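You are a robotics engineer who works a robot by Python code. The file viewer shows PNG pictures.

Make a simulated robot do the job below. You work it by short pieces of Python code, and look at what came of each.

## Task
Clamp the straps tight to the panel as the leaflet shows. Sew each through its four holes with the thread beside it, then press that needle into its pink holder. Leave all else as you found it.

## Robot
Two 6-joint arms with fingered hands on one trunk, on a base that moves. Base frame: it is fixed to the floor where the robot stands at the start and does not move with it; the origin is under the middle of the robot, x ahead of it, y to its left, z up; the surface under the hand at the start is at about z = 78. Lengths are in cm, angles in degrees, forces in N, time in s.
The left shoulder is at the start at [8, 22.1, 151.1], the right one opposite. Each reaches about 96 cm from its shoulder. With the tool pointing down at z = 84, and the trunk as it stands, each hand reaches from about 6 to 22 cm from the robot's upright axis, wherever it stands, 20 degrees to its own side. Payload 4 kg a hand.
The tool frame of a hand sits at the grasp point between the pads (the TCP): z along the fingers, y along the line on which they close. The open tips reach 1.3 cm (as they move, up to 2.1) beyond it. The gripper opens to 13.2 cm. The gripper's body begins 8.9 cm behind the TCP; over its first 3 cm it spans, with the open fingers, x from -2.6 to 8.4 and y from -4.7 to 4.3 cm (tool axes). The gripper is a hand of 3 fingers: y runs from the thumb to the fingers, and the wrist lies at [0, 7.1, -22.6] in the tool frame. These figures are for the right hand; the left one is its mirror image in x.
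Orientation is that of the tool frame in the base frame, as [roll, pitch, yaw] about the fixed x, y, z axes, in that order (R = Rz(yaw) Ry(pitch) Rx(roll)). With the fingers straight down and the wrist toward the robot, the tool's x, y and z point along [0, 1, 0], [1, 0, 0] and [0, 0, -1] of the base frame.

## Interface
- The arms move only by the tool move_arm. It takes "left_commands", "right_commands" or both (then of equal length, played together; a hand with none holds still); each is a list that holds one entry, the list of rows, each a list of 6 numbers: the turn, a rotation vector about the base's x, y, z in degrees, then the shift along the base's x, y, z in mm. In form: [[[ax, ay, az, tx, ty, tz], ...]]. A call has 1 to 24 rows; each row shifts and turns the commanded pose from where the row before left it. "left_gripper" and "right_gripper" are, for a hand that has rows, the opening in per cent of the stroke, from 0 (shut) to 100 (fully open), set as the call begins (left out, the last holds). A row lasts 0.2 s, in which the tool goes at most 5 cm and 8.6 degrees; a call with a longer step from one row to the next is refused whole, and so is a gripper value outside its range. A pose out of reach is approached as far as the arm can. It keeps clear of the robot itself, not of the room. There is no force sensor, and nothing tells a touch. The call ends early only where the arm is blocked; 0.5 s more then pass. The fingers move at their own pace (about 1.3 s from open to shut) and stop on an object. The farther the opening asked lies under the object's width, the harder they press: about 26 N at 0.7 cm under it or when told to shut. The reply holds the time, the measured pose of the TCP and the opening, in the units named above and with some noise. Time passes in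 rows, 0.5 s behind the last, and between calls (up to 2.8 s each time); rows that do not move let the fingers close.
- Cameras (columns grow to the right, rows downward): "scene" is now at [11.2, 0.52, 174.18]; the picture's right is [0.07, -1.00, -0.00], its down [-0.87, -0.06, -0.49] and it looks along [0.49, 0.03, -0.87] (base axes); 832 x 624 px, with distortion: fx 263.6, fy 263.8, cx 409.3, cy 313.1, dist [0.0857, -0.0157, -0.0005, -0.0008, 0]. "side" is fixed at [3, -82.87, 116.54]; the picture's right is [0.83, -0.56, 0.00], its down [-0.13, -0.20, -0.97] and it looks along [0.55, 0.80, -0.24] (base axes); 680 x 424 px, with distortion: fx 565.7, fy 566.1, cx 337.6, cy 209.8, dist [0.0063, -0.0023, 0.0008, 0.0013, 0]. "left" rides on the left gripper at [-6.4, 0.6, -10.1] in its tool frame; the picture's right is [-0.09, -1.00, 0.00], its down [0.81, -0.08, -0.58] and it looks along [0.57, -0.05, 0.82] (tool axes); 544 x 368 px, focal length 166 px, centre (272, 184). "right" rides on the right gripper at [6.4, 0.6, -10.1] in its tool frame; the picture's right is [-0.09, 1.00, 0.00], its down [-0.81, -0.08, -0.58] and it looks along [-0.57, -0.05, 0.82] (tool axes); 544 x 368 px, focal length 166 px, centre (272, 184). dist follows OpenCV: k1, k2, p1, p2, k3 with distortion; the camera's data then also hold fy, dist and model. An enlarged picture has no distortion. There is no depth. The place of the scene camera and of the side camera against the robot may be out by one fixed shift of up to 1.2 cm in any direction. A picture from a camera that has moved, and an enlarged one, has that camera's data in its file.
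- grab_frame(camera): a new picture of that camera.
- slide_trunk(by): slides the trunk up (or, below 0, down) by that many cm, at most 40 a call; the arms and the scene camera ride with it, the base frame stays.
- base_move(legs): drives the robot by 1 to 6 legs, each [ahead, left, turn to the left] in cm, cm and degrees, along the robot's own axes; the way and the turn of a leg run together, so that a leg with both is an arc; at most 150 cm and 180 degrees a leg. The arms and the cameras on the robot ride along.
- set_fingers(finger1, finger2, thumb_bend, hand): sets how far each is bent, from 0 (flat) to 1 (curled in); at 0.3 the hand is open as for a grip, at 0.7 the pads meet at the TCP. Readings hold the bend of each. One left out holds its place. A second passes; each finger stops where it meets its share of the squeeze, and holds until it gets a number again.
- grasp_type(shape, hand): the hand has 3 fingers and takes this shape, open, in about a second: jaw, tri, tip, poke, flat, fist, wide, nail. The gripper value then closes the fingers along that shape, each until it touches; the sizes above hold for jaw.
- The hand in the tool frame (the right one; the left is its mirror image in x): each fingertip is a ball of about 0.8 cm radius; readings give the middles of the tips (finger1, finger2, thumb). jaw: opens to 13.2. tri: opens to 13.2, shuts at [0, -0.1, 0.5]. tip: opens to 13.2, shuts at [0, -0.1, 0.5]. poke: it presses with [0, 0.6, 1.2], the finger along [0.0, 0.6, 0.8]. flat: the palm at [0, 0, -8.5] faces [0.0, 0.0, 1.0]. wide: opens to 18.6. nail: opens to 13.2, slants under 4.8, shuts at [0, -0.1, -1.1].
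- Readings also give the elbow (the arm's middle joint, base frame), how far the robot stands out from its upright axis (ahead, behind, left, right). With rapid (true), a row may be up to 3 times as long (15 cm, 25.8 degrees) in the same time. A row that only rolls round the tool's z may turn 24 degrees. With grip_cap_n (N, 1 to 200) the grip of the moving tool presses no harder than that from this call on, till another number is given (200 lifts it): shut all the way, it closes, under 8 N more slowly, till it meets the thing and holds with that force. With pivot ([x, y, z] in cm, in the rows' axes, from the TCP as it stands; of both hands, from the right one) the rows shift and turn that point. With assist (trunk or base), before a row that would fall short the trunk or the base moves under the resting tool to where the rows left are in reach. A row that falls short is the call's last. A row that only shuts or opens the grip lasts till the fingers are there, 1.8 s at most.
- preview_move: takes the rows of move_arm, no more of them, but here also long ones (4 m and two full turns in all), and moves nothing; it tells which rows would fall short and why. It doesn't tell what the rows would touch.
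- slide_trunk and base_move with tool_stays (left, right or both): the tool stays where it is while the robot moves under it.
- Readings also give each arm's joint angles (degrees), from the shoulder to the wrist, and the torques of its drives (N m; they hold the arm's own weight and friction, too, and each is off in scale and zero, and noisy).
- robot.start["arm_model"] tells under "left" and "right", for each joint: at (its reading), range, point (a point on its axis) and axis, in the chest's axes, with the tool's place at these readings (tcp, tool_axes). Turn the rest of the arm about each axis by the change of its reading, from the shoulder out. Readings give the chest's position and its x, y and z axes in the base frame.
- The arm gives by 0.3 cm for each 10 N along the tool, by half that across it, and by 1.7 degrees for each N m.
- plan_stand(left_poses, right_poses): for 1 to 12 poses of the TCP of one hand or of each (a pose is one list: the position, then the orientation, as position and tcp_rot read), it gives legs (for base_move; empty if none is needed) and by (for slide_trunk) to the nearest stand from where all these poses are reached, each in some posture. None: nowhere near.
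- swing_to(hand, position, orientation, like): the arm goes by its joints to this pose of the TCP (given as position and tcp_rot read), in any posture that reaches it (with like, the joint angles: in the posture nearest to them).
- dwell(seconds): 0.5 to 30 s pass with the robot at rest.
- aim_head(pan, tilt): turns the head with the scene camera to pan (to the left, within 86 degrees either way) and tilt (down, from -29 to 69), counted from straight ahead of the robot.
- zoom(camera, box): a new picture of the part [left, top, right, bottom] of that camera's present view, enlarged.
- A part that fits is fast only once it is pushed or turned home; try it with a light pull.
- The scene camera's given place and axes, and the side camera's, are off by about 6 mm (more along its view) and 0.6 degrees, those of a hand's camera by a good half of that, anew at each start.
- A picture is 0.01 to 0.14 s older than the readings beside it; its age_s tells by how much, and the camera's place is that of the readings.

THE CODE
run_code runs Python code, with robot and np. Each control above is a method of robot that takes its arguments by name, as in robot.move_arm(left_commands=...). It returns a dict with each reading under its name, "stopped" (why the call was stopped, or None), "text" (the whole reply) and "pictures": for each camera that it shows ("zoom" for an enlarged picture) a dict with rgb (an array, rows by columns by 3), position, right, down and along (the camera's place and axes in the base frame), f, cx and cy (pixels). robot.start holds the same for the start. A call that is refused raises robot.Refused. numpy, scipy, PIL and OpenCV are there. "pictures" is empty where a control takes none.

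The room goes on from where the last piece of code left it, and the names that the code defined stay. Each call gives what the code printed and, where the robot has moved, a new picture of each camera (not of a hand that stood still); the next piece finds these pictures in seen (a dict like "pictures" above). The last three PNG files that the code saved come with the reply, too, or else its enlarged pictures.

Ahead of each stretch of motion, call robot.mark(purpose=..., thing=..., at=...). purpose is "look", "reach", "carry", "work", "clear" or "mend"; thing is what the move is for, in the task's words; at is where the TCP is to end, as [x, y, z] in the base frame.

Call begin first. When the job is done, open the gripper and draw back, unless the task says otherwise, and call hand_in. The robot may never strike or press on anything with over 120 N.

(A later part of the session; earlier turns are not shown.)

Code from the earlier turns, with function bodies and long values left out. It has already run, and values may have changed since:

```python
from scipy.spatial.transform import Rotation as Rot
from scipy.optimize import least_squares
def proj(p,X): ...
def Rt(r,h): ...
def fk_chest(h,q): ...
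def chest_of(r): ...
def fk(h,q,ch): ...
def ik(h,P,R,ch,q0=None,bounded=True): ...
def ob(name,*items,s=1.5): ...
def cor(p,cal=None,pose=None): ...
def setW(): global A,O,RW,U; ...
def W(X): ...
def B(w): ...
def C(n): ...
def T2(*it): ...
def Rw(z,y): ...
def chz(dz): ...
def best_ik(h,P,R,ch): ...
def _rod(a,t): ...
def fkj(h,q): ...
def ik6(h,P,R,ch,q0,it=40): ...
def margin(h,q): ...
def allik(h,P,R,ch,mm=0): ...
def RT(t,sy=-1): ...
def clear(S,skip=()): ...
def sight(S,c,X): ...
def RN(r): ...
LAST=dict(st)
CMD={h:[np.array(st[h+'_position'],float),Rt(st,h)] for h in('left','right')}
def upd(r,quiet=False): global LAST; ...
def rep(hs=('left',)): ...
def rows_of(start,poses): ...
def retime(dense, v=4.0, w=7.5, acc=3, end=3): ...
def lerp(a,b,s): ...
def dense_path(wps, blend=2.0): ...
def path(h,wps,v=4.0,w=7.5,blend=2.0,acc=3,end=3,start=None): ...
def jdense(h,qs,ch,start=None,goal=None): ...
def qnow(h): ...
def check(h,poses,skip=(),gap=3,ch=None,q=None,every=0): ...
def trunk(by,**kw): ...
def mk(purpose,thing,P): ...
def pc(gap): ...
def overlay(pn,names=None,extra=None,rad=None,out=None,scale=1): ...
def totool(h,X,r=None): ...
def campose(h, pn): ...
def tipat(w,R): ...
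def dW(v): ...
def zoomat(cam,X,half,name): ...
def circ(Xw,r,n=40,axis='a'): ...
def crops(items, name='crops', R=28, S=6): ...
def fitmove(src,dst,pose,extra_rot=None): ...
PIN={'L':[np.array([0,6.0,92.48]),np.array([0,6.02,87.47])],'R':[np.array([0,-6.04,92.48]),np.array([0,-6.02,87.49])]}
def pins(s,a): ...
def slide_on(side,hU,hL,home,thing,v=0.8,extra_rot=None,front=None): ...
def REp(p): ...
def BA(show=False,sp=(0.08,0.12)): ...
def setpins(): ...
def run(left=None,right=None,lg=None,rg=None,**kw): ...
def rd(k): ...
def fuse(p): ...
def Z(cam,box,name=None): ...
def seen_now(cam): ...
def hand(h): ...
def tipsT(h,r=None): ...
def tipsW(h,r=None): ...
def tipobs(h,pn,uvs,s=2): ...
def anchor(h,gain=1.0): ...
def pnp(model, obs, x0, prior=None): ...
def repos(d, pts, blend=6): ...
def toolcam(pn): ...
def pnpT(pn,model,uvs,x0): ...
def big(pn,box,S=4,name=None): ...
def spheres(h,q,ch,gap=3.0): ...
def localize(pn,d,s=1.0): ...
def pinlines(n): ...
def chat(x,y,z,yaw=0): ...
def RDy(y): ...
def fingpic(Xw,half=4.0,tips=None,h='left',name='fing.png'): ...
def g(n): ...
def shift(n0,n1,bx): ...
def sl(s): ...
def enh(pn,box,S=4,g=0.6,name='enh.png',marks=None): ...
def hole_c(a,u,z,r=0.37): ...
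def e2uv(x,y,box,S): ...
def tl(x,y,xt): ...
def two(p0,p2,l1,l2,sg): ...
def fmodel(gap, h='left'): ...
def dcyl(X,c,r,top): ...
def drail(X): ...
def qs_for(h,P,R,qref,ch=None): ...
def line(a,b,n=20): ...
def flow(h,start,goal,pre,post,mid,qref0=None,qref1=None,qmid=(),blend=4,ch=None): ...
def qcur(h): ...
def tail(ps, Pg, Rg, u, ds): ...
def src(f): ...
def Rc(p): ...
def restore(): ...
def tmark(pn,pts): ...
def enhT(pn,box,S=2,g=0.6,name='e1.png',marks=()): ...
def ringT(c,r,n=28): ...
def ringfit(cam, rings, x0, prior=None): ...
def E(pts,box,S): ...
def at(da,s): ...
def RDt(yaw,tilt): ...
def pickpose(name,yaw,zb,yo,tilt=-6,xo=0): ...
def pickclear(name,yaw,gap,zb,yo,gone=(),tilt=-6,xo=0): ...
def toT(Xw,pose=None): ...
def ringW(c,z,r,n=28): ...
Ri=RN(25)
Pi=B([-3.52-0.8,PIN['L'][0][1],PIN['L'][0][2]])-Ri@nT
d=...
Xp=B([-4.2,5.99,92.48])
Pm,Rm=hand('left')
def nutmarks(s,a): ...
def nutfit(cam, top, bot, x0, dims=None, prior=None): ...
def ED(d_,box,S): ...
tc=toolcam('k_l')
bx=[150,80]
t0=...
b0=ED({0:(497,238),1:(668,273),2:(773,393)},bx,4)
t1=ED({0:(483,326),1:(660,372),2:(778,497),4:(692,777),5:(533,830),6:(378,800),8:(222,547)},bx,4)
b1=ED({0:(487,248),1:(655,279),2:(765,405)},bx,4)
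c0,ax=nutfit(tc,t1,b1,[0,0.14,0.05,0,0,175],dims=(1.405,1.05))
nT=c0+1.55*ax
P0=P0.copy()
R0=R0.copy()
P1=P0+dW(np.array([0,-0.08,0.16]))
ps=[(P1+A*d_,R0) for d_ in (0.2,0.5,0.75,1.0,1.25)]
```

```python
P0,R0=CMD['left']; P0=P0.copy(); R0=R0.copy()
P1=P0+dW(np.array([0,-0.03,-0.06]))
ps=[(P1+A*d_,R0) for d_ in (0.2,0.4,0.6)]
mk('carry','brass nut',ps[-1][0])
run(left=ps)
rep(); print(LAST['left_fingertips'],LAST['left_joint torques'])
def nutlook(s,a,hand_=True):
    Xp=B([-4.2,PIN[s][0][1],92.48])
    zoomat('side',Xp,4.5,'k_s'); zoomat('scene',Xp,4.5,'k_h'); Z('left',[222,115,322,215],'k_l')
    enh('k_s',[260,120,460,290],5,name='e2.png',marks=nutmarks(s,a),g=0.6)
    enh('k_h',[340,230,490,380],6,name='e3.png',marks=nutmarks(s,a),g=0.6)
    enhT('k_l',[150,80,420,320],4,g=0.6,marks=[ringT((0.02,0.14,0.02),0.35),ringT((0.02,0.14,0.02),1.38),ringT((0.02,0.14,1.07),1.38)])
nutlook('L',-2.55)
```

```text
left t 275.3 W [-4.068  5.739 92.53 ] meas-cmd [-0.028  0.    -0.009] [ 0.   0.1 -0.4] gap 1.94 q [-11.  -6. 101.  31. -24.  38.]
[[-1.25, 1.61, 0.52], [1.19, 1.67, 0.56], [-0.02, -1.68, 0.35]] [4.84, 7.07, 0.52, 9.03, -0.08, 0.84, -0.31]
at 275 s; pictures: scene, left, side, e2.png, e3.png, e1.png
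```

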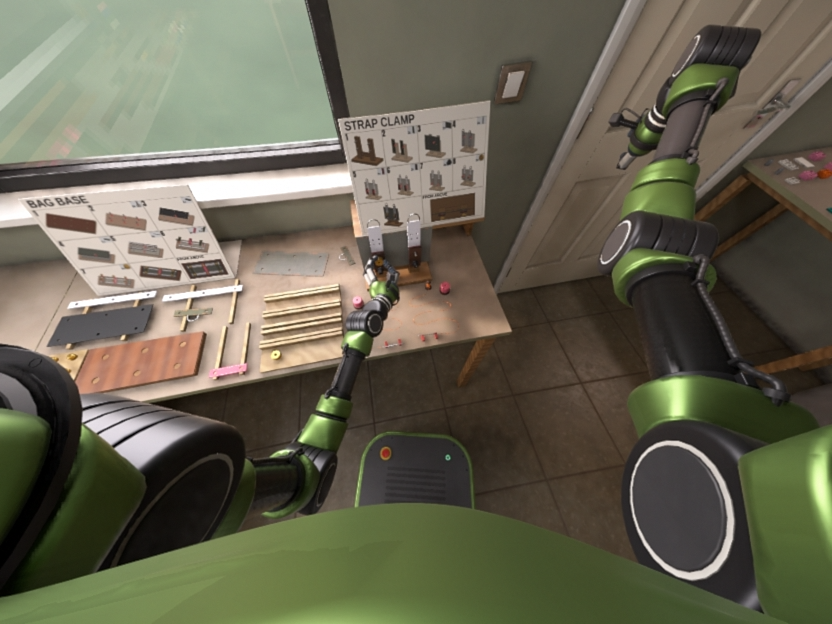

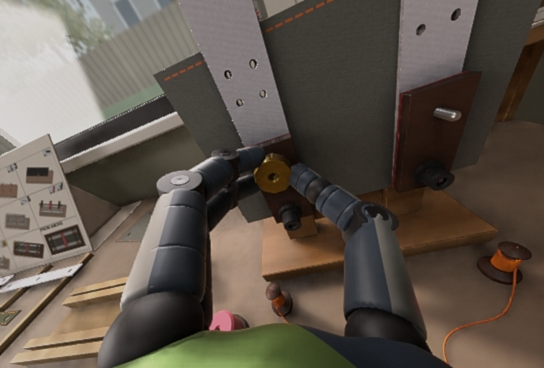

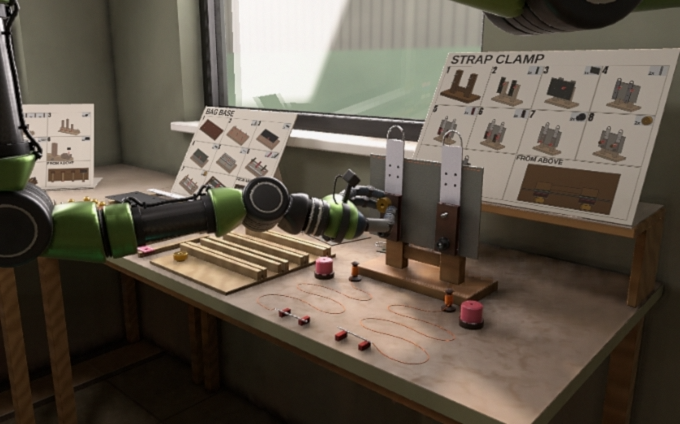

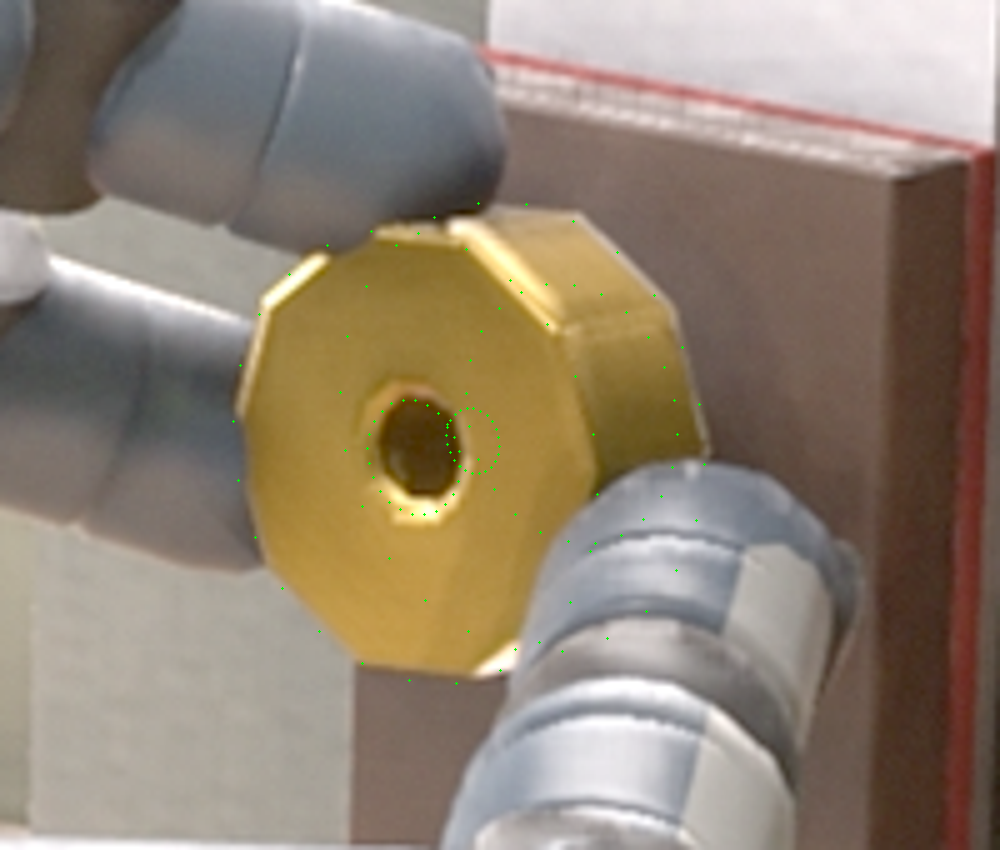

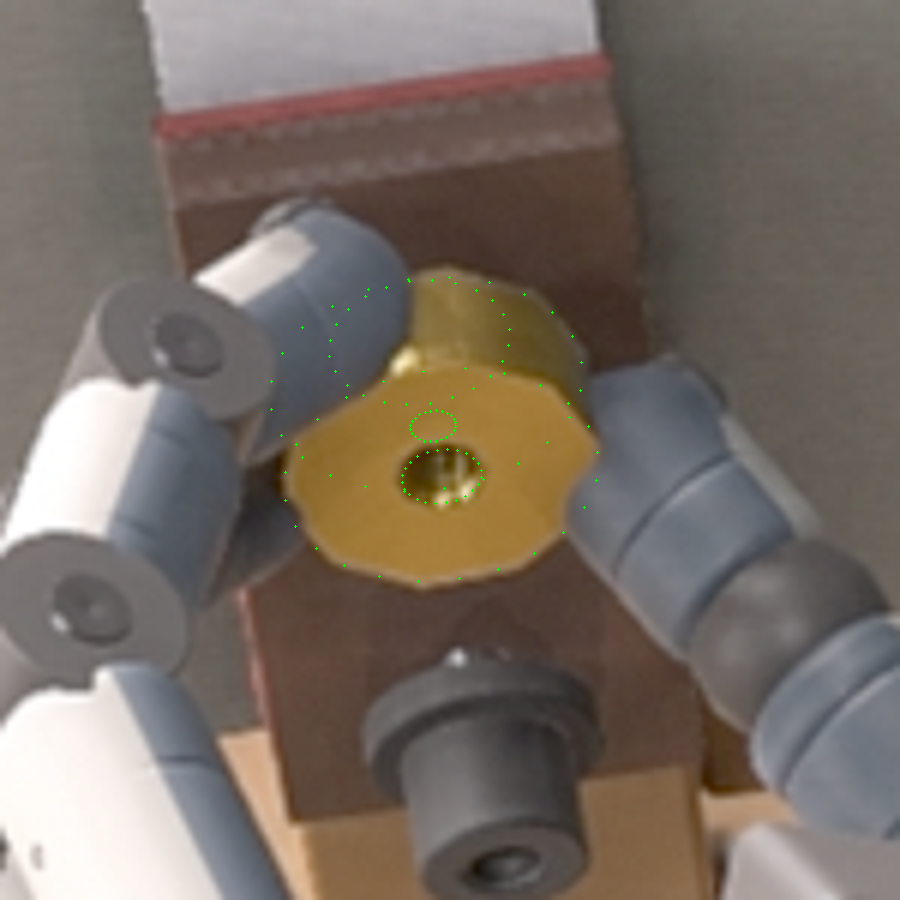

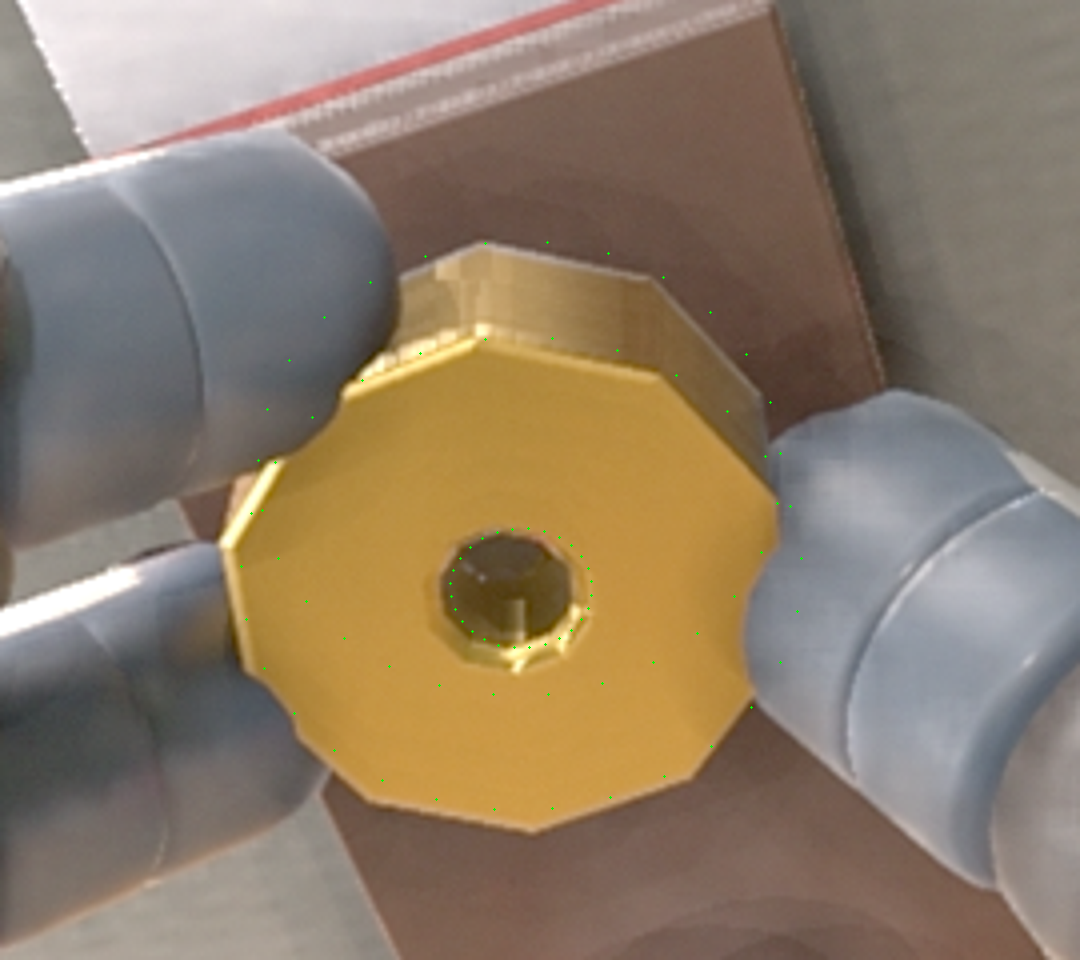

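```python
P0,R0=CMD['left']; P0=P0.copy(); R0=R0.copy()
P1=P0+dW(np.array([0,0,-0.03]))
ps=[(P1+A*d_,R0) for d_ in (0.18,0.35,0.5)]
mk('work','brass nut',ps[-1][0])
run(left=ps)
rep(); print(LAST['left_fingertips'],LAST['left_joint torques'])
nutlook('L',-2.1)
```

```text
left t 276.1 W [-3.896  5.769 92.35 ] meas-cmd [-0.356  0.03  -0.159] [ 0.   0.1 -0.3] gap 1.96 q [-11.  -5. 100.  31. -24.  38.]
[[-1.25, 1.61, 0.52], [1.27, 1.76, 0.35], [-0.01, -1.82, 0.42]] [5.45, 9.48, 0.7, 9.56, -0.07, 0.98, -0.36]
at 276 s; pictures: scene, side, e2.png, e3.png, e1.png
```

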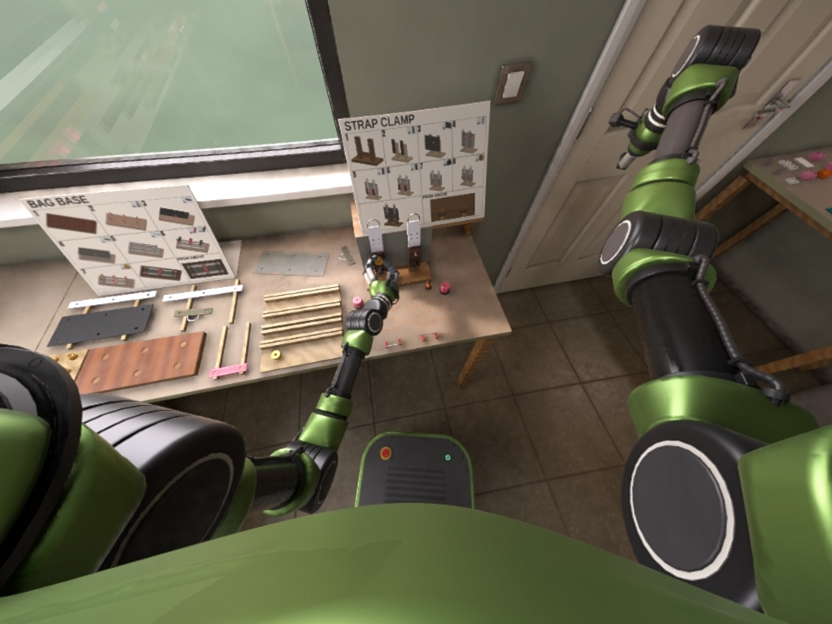

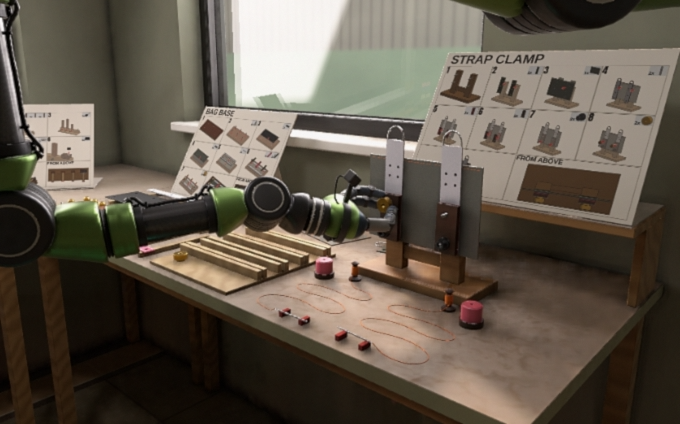

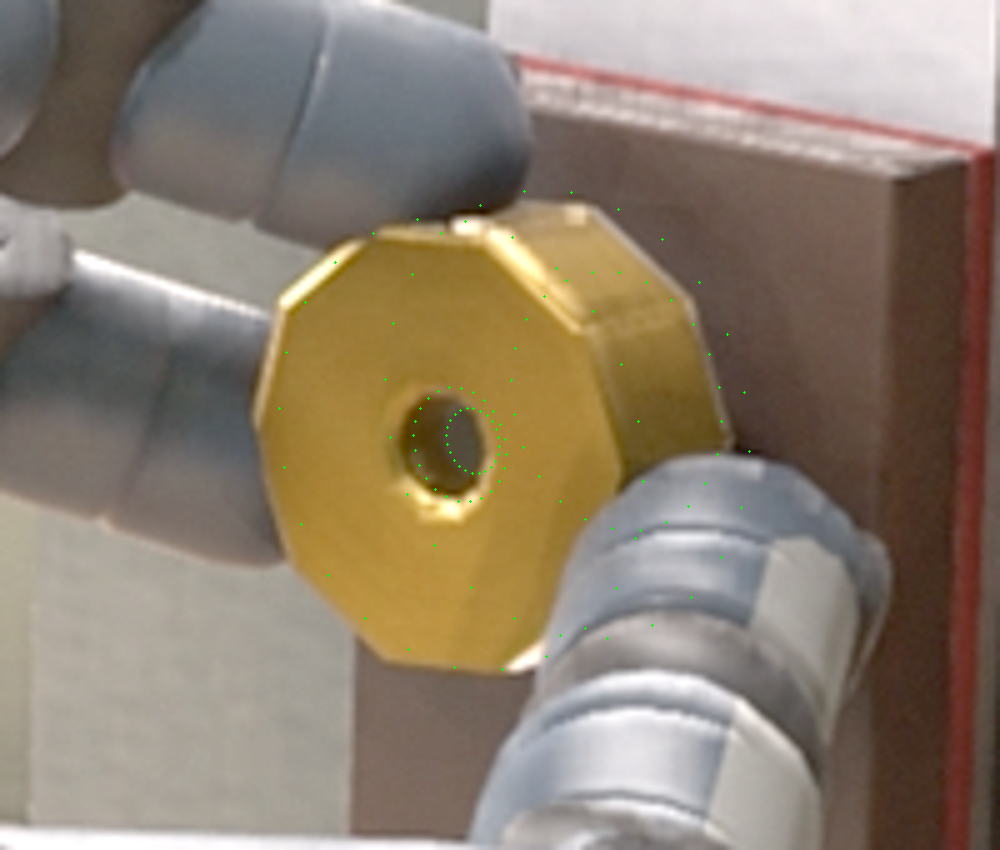

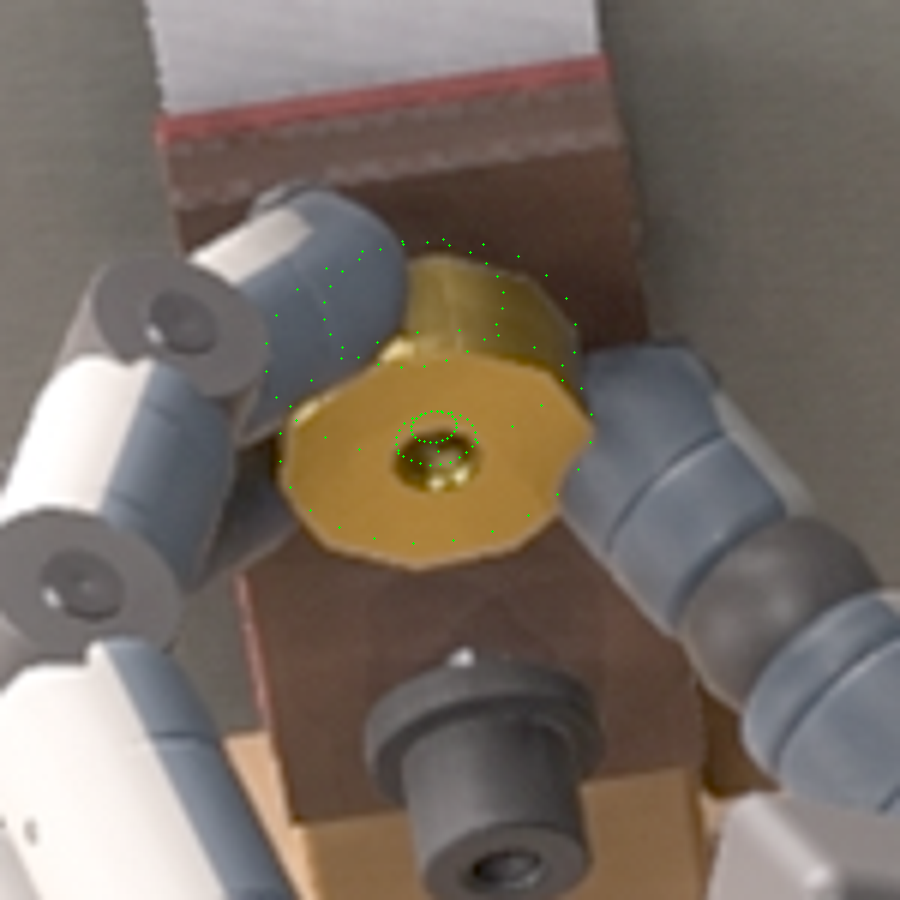

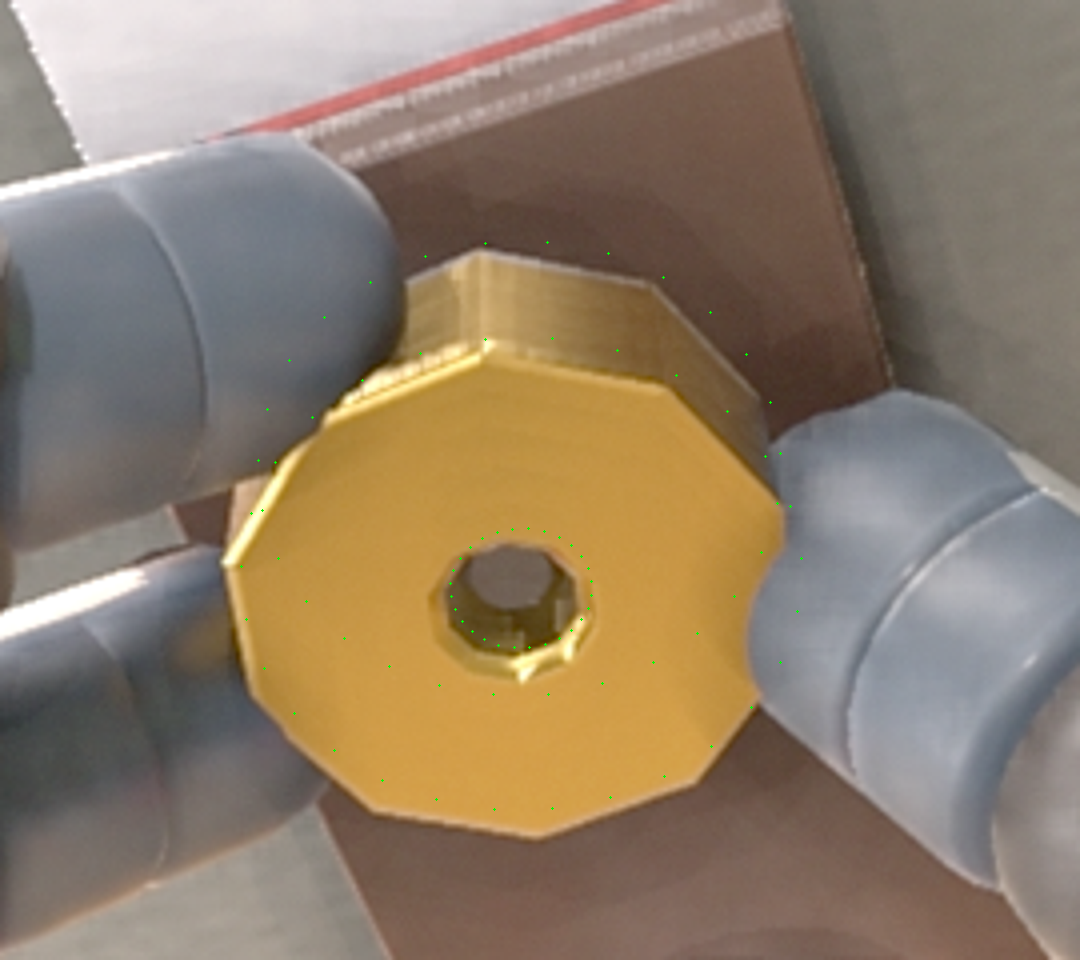

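```python
def stroke(s,r0,r1,a0,a1,step=8.4,piv=(0.03,0.18,0),off=(0,0),blend=True):
    n=int(np.ceil(abs(r1-r0)/step))+1
    t=np.r_[0.5,np.ones(n-2),0.5]; t=np.cumsum(t)/t.sum()
    out=[]; pv=np.array(piv,float)
    def nom(x):
        R=RN(r0+(r1-r0)*x); return B([a0+(a1-a0)*x,PIN[s][0][1]+off[0],PIN[s][0][2]+off[1]])-R@pv,R
    e=CMD['left'][0]-nom(0)[0]
    for x in t:
        P,R=nom(x); out.append((P+e*max(0,1-x*4),R))
    return out
a0=W(CMD['left'][0])[0]; print(a0)
ps=stroke('L',25,215,a0,a0-0.02,off=(-0.01,0.03))
mk('work','brass nut',ps[-1][0])
run(left=ps)
rep(); print(LAST['left_fingertips'],LAST['left_joint torques'])
nutlook('L',-2.1)
```

```text
-3.5400000000000027
left t 281.4 W [-3.784  6.184 92.55 ] meas-cmd [-0.224  0.045 -0.039] [-0.3 -0.1  0.4] gap 1.93 q [ -26.    6.   75. -114.  -79.  -14.]
[[-1.22, 1.56, 0.41], [1.27, 1.76, 0.35], [-0.01, -1.82, 0.42]] [5.46, 10.27, 0.89, 9.01, -0.99, -0.2, -0.01]
at 281 s; pictures: scene, left, side, e2.png, e3.png, e1.png
```

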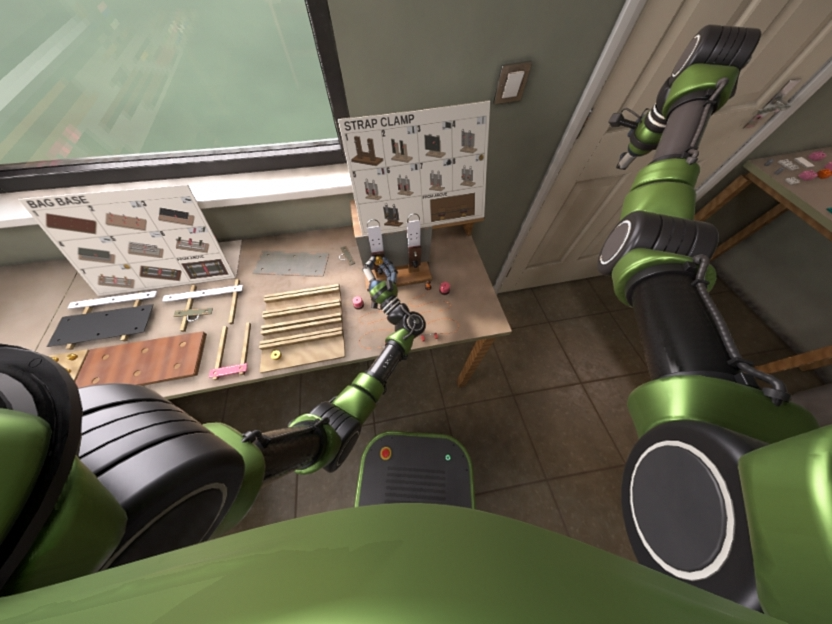

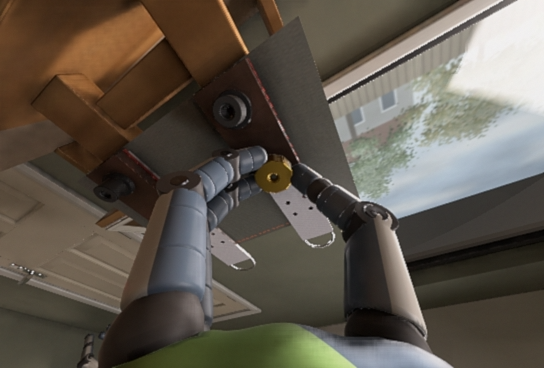

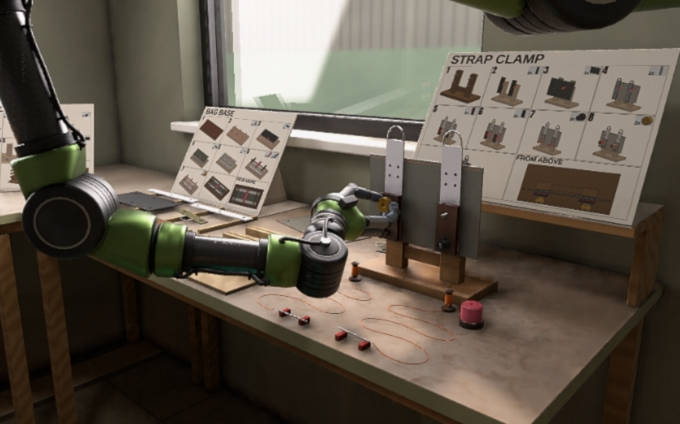

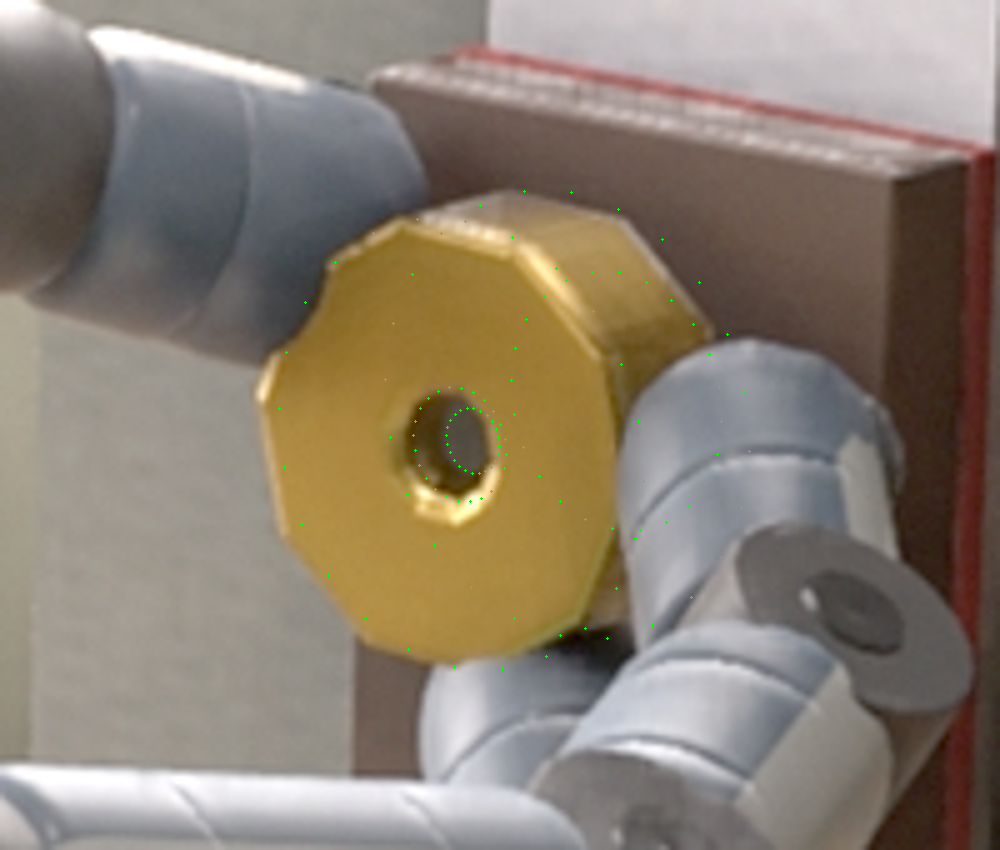

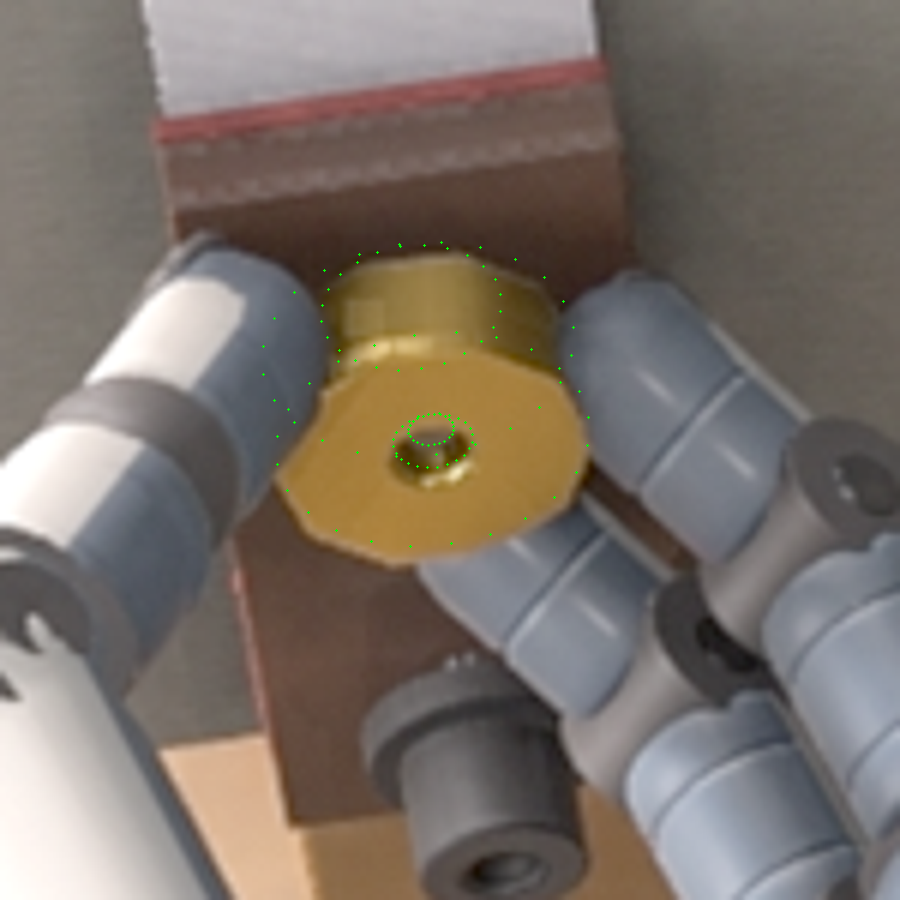

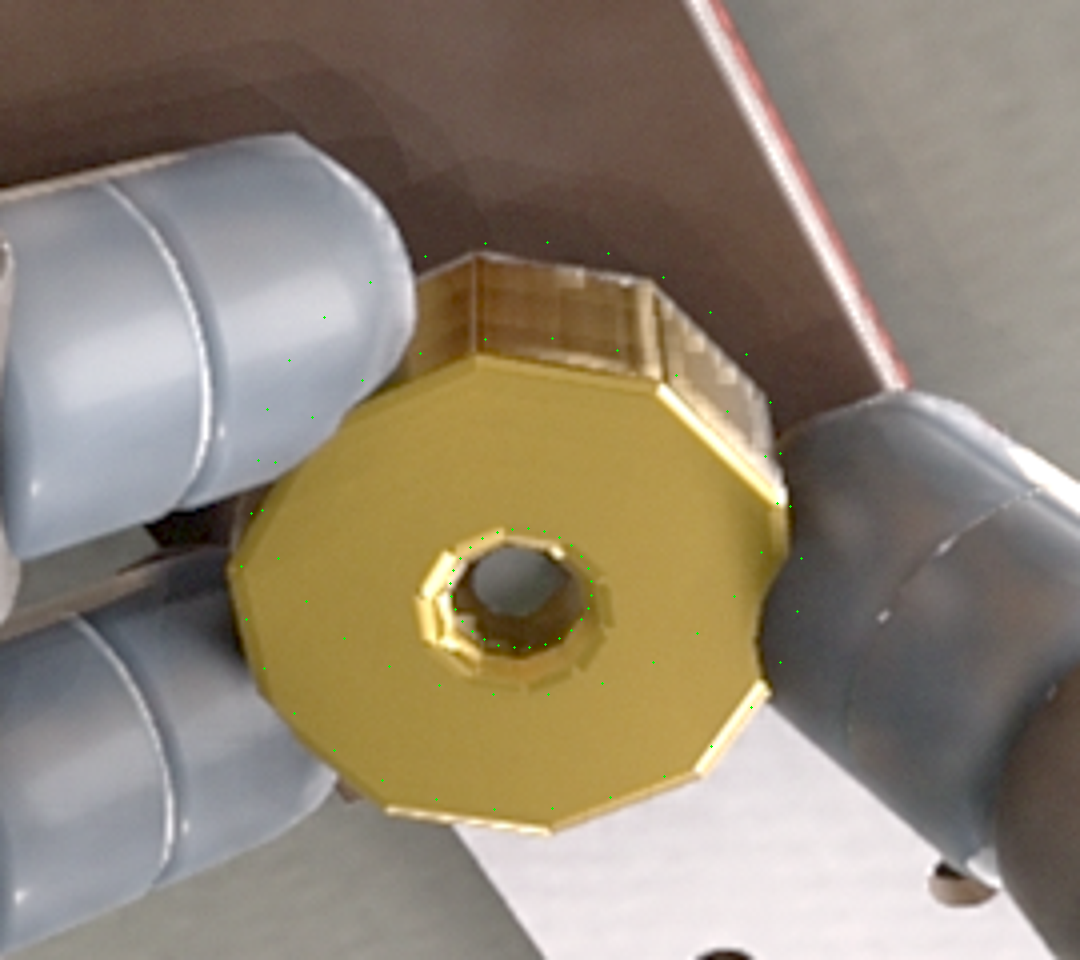

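```python
def regrip(s,a,cap=12,r0=215,r1=25,off=(-0.01,0.03),gap=3.45):
    P0,R0=CMD['left']
    ps=stroke(s,r0,r1,a,a,step=13,piv=(0.02,0.12,0),off=off)
    Pn=B([a,PIN[s][0][1]+off[0],PIN[s][0][2]+off[1]])
    first=(Pn-RN(r0)@np.array([0.03,0.18,0]),RN(r0))
    CMD0=[x.copy() for x in CMD['left']]; CMD['left']=[first[0],first[1]]
    ps=stroke(s,r0,r1,a,a,step=13,piv=(0.02,0.1,0),off=off); CMD['left']=CMD0
    ps[-1]=(Pn-RN(r1)@np.array([0.03,0.18,0]),RN(r1))
    run(left=[first]+ps,lg=pc(gap))
    run(left=[ps[-1]],lg=0,grip_cap_n=cap)
def nutstate(s):
    Xp=B([-4.2,PIN[s][0][1],92.48]); zoomat('side',Xp,4.5,'k_s'); Z('left',[222,115,322,215],'k_l')
mk('work','brass nut',CMD['left'][0])
regrip('L',-3.82)
rep(); print(LAST['left_fingertips'])
nutlook('L',-2.1)
```

```text
left t 287.5 W [-3.868  5.844 92.49 ] meas-cmd [-0.048  0.046  0.029] [-0.2  0.1 -0.1] gap 2.01 q [-11.  -5. 101.  31. -24.  39.]
[[-1.16, 1.81, 0.54], [1.25, 1.69, 0.39], [0.03, -1.84, 0.34]]
at 287 s; pictures: scene, left, side, e2.png, e3.png, e1.png
```

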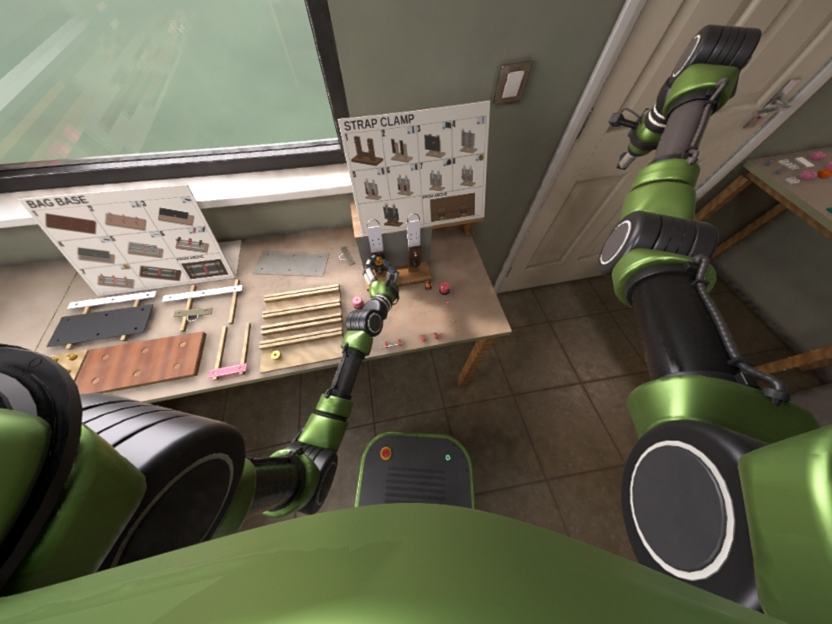

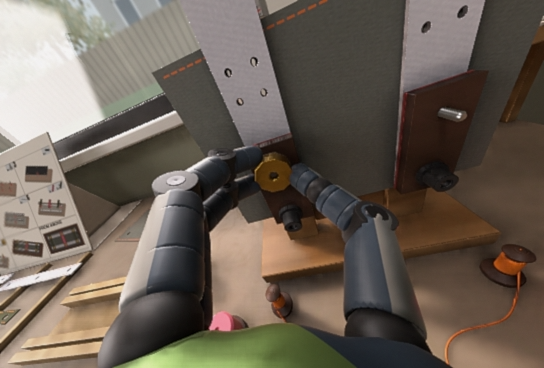

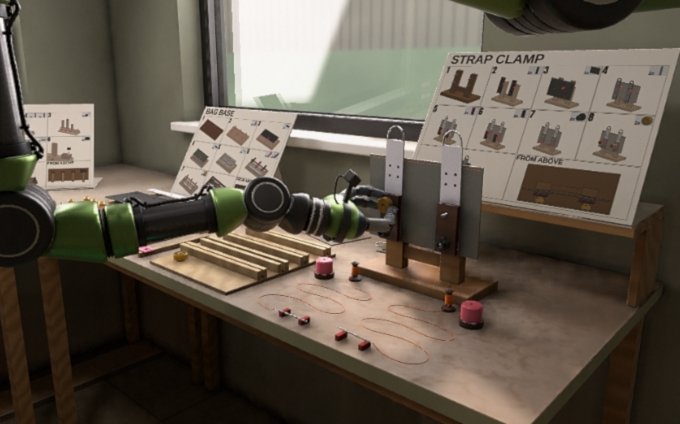

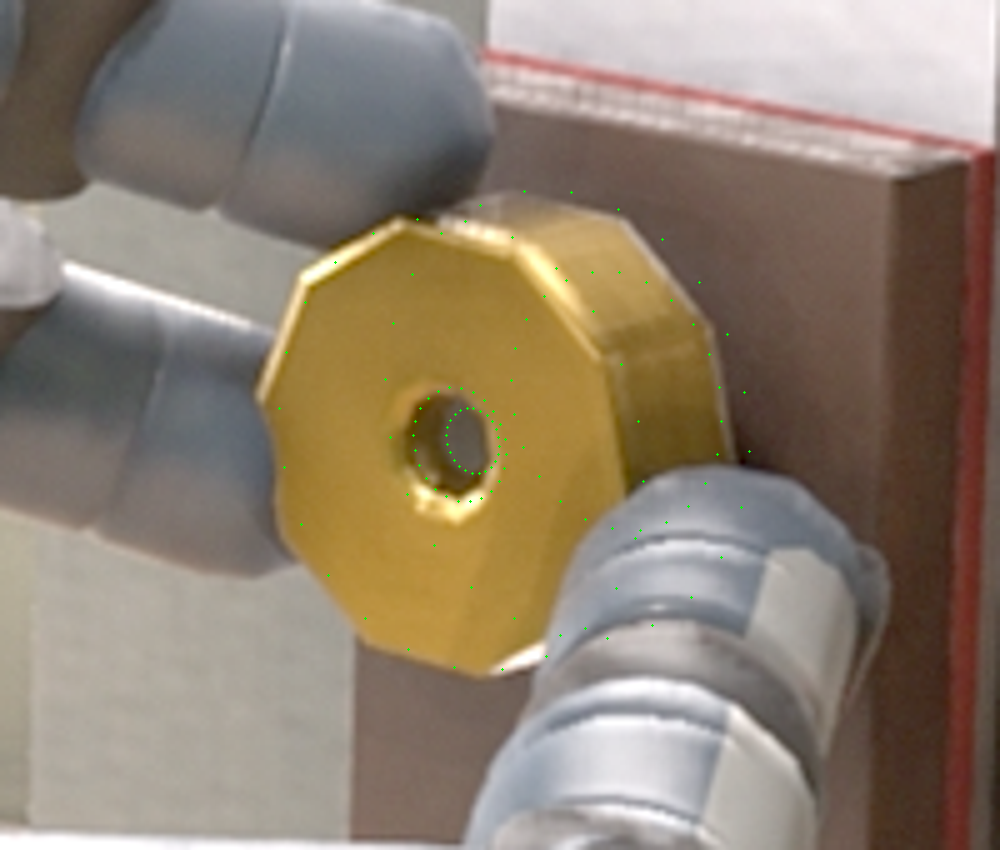

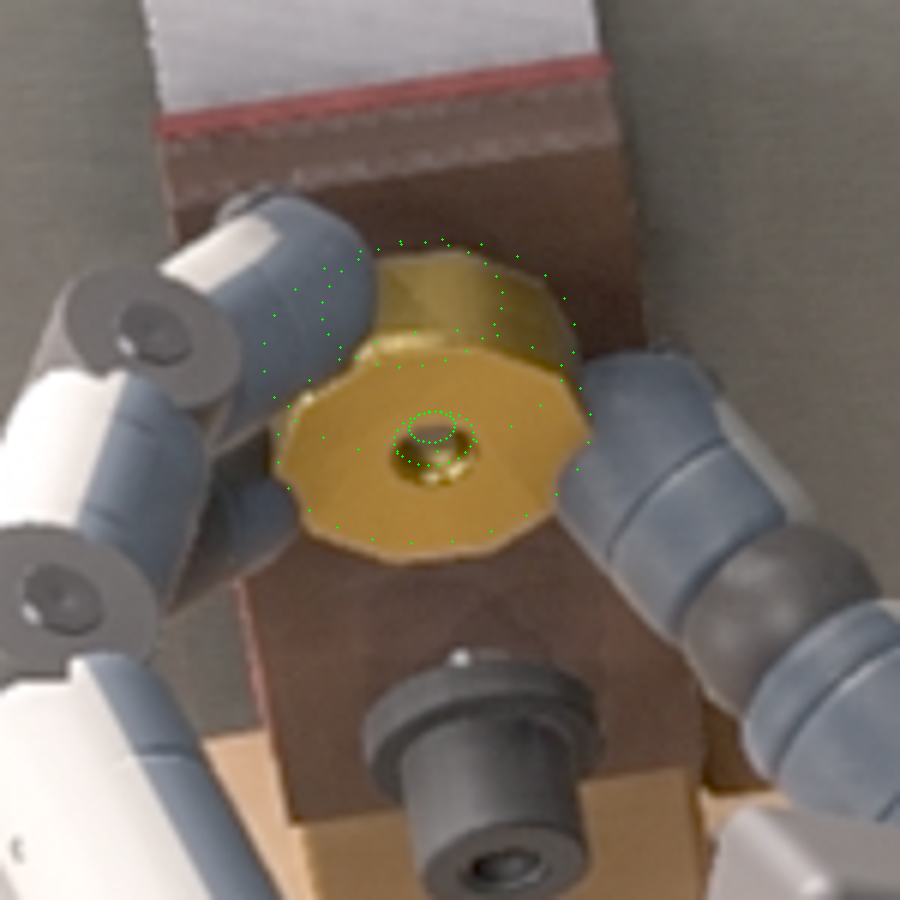

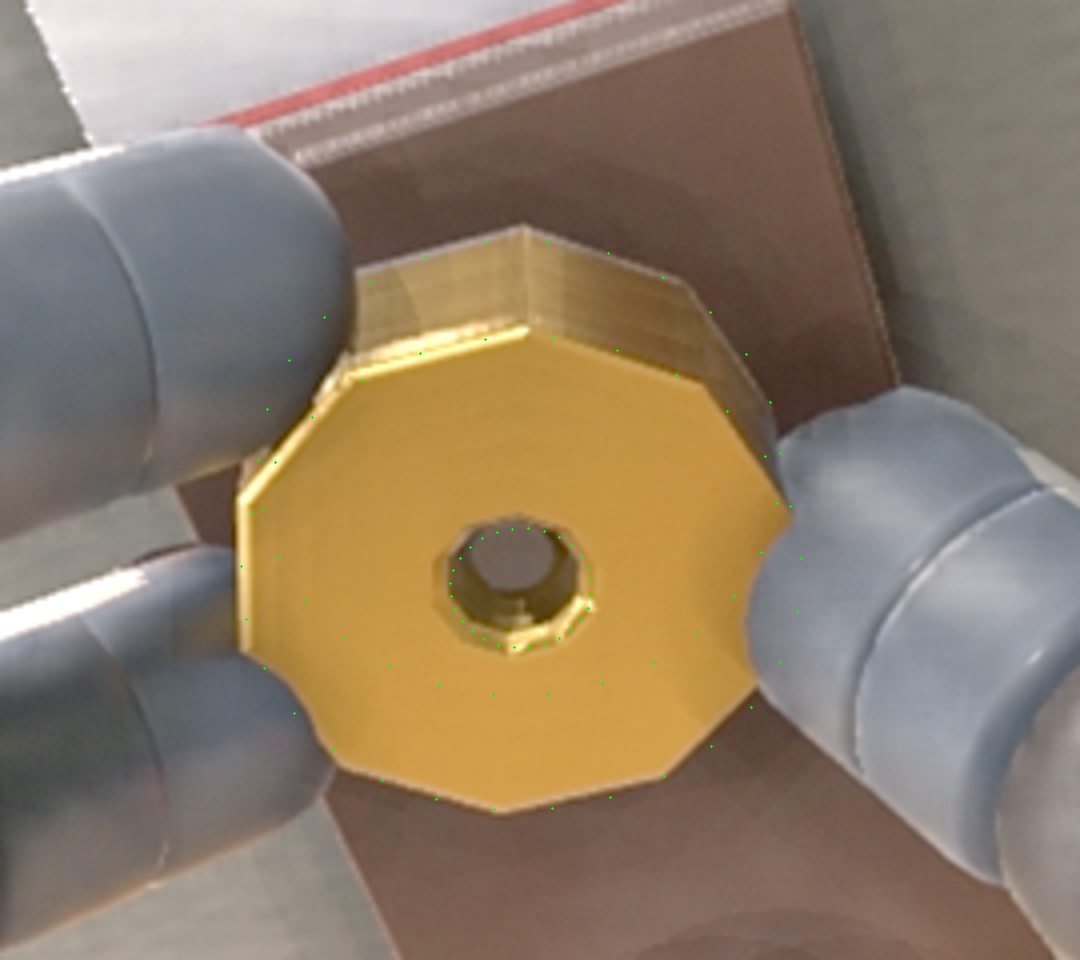

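```python
def turn(s,a0,a1,r0=25,r1=215,off=(-0.01,0.03),**kw):
    ps=stroke(s,r0,r1,a0,a1,off=off)
    mk('work','brass nut',ps[-1][0]); run(left=ps,**kw); rep(); print(LAST['left_fingertips'],LAST['left_joint torques'])
turn('L',-3.76,-3.68)
nutlook('L',-2.1)
```

```text
left t 292.7 W [-3.833  6.237 92.63 ] meas-cmd [-0.153  0.098  0.041] [-0.3  0.2 -0.1] gap 2.06 q [ -26.    6.   76. -114.  -78.  -15.]
[[-1.24, 1.78, 0.41], [1.21, 1.68, 0.58], [0.07, -1.67, 0.29]] [6.18, 8.92, 0.7, 8.72, -1.11, -0.6, -0.16]
at 293 s; pictures: scene, left, side, e2.png, e3.png, e1.png
```

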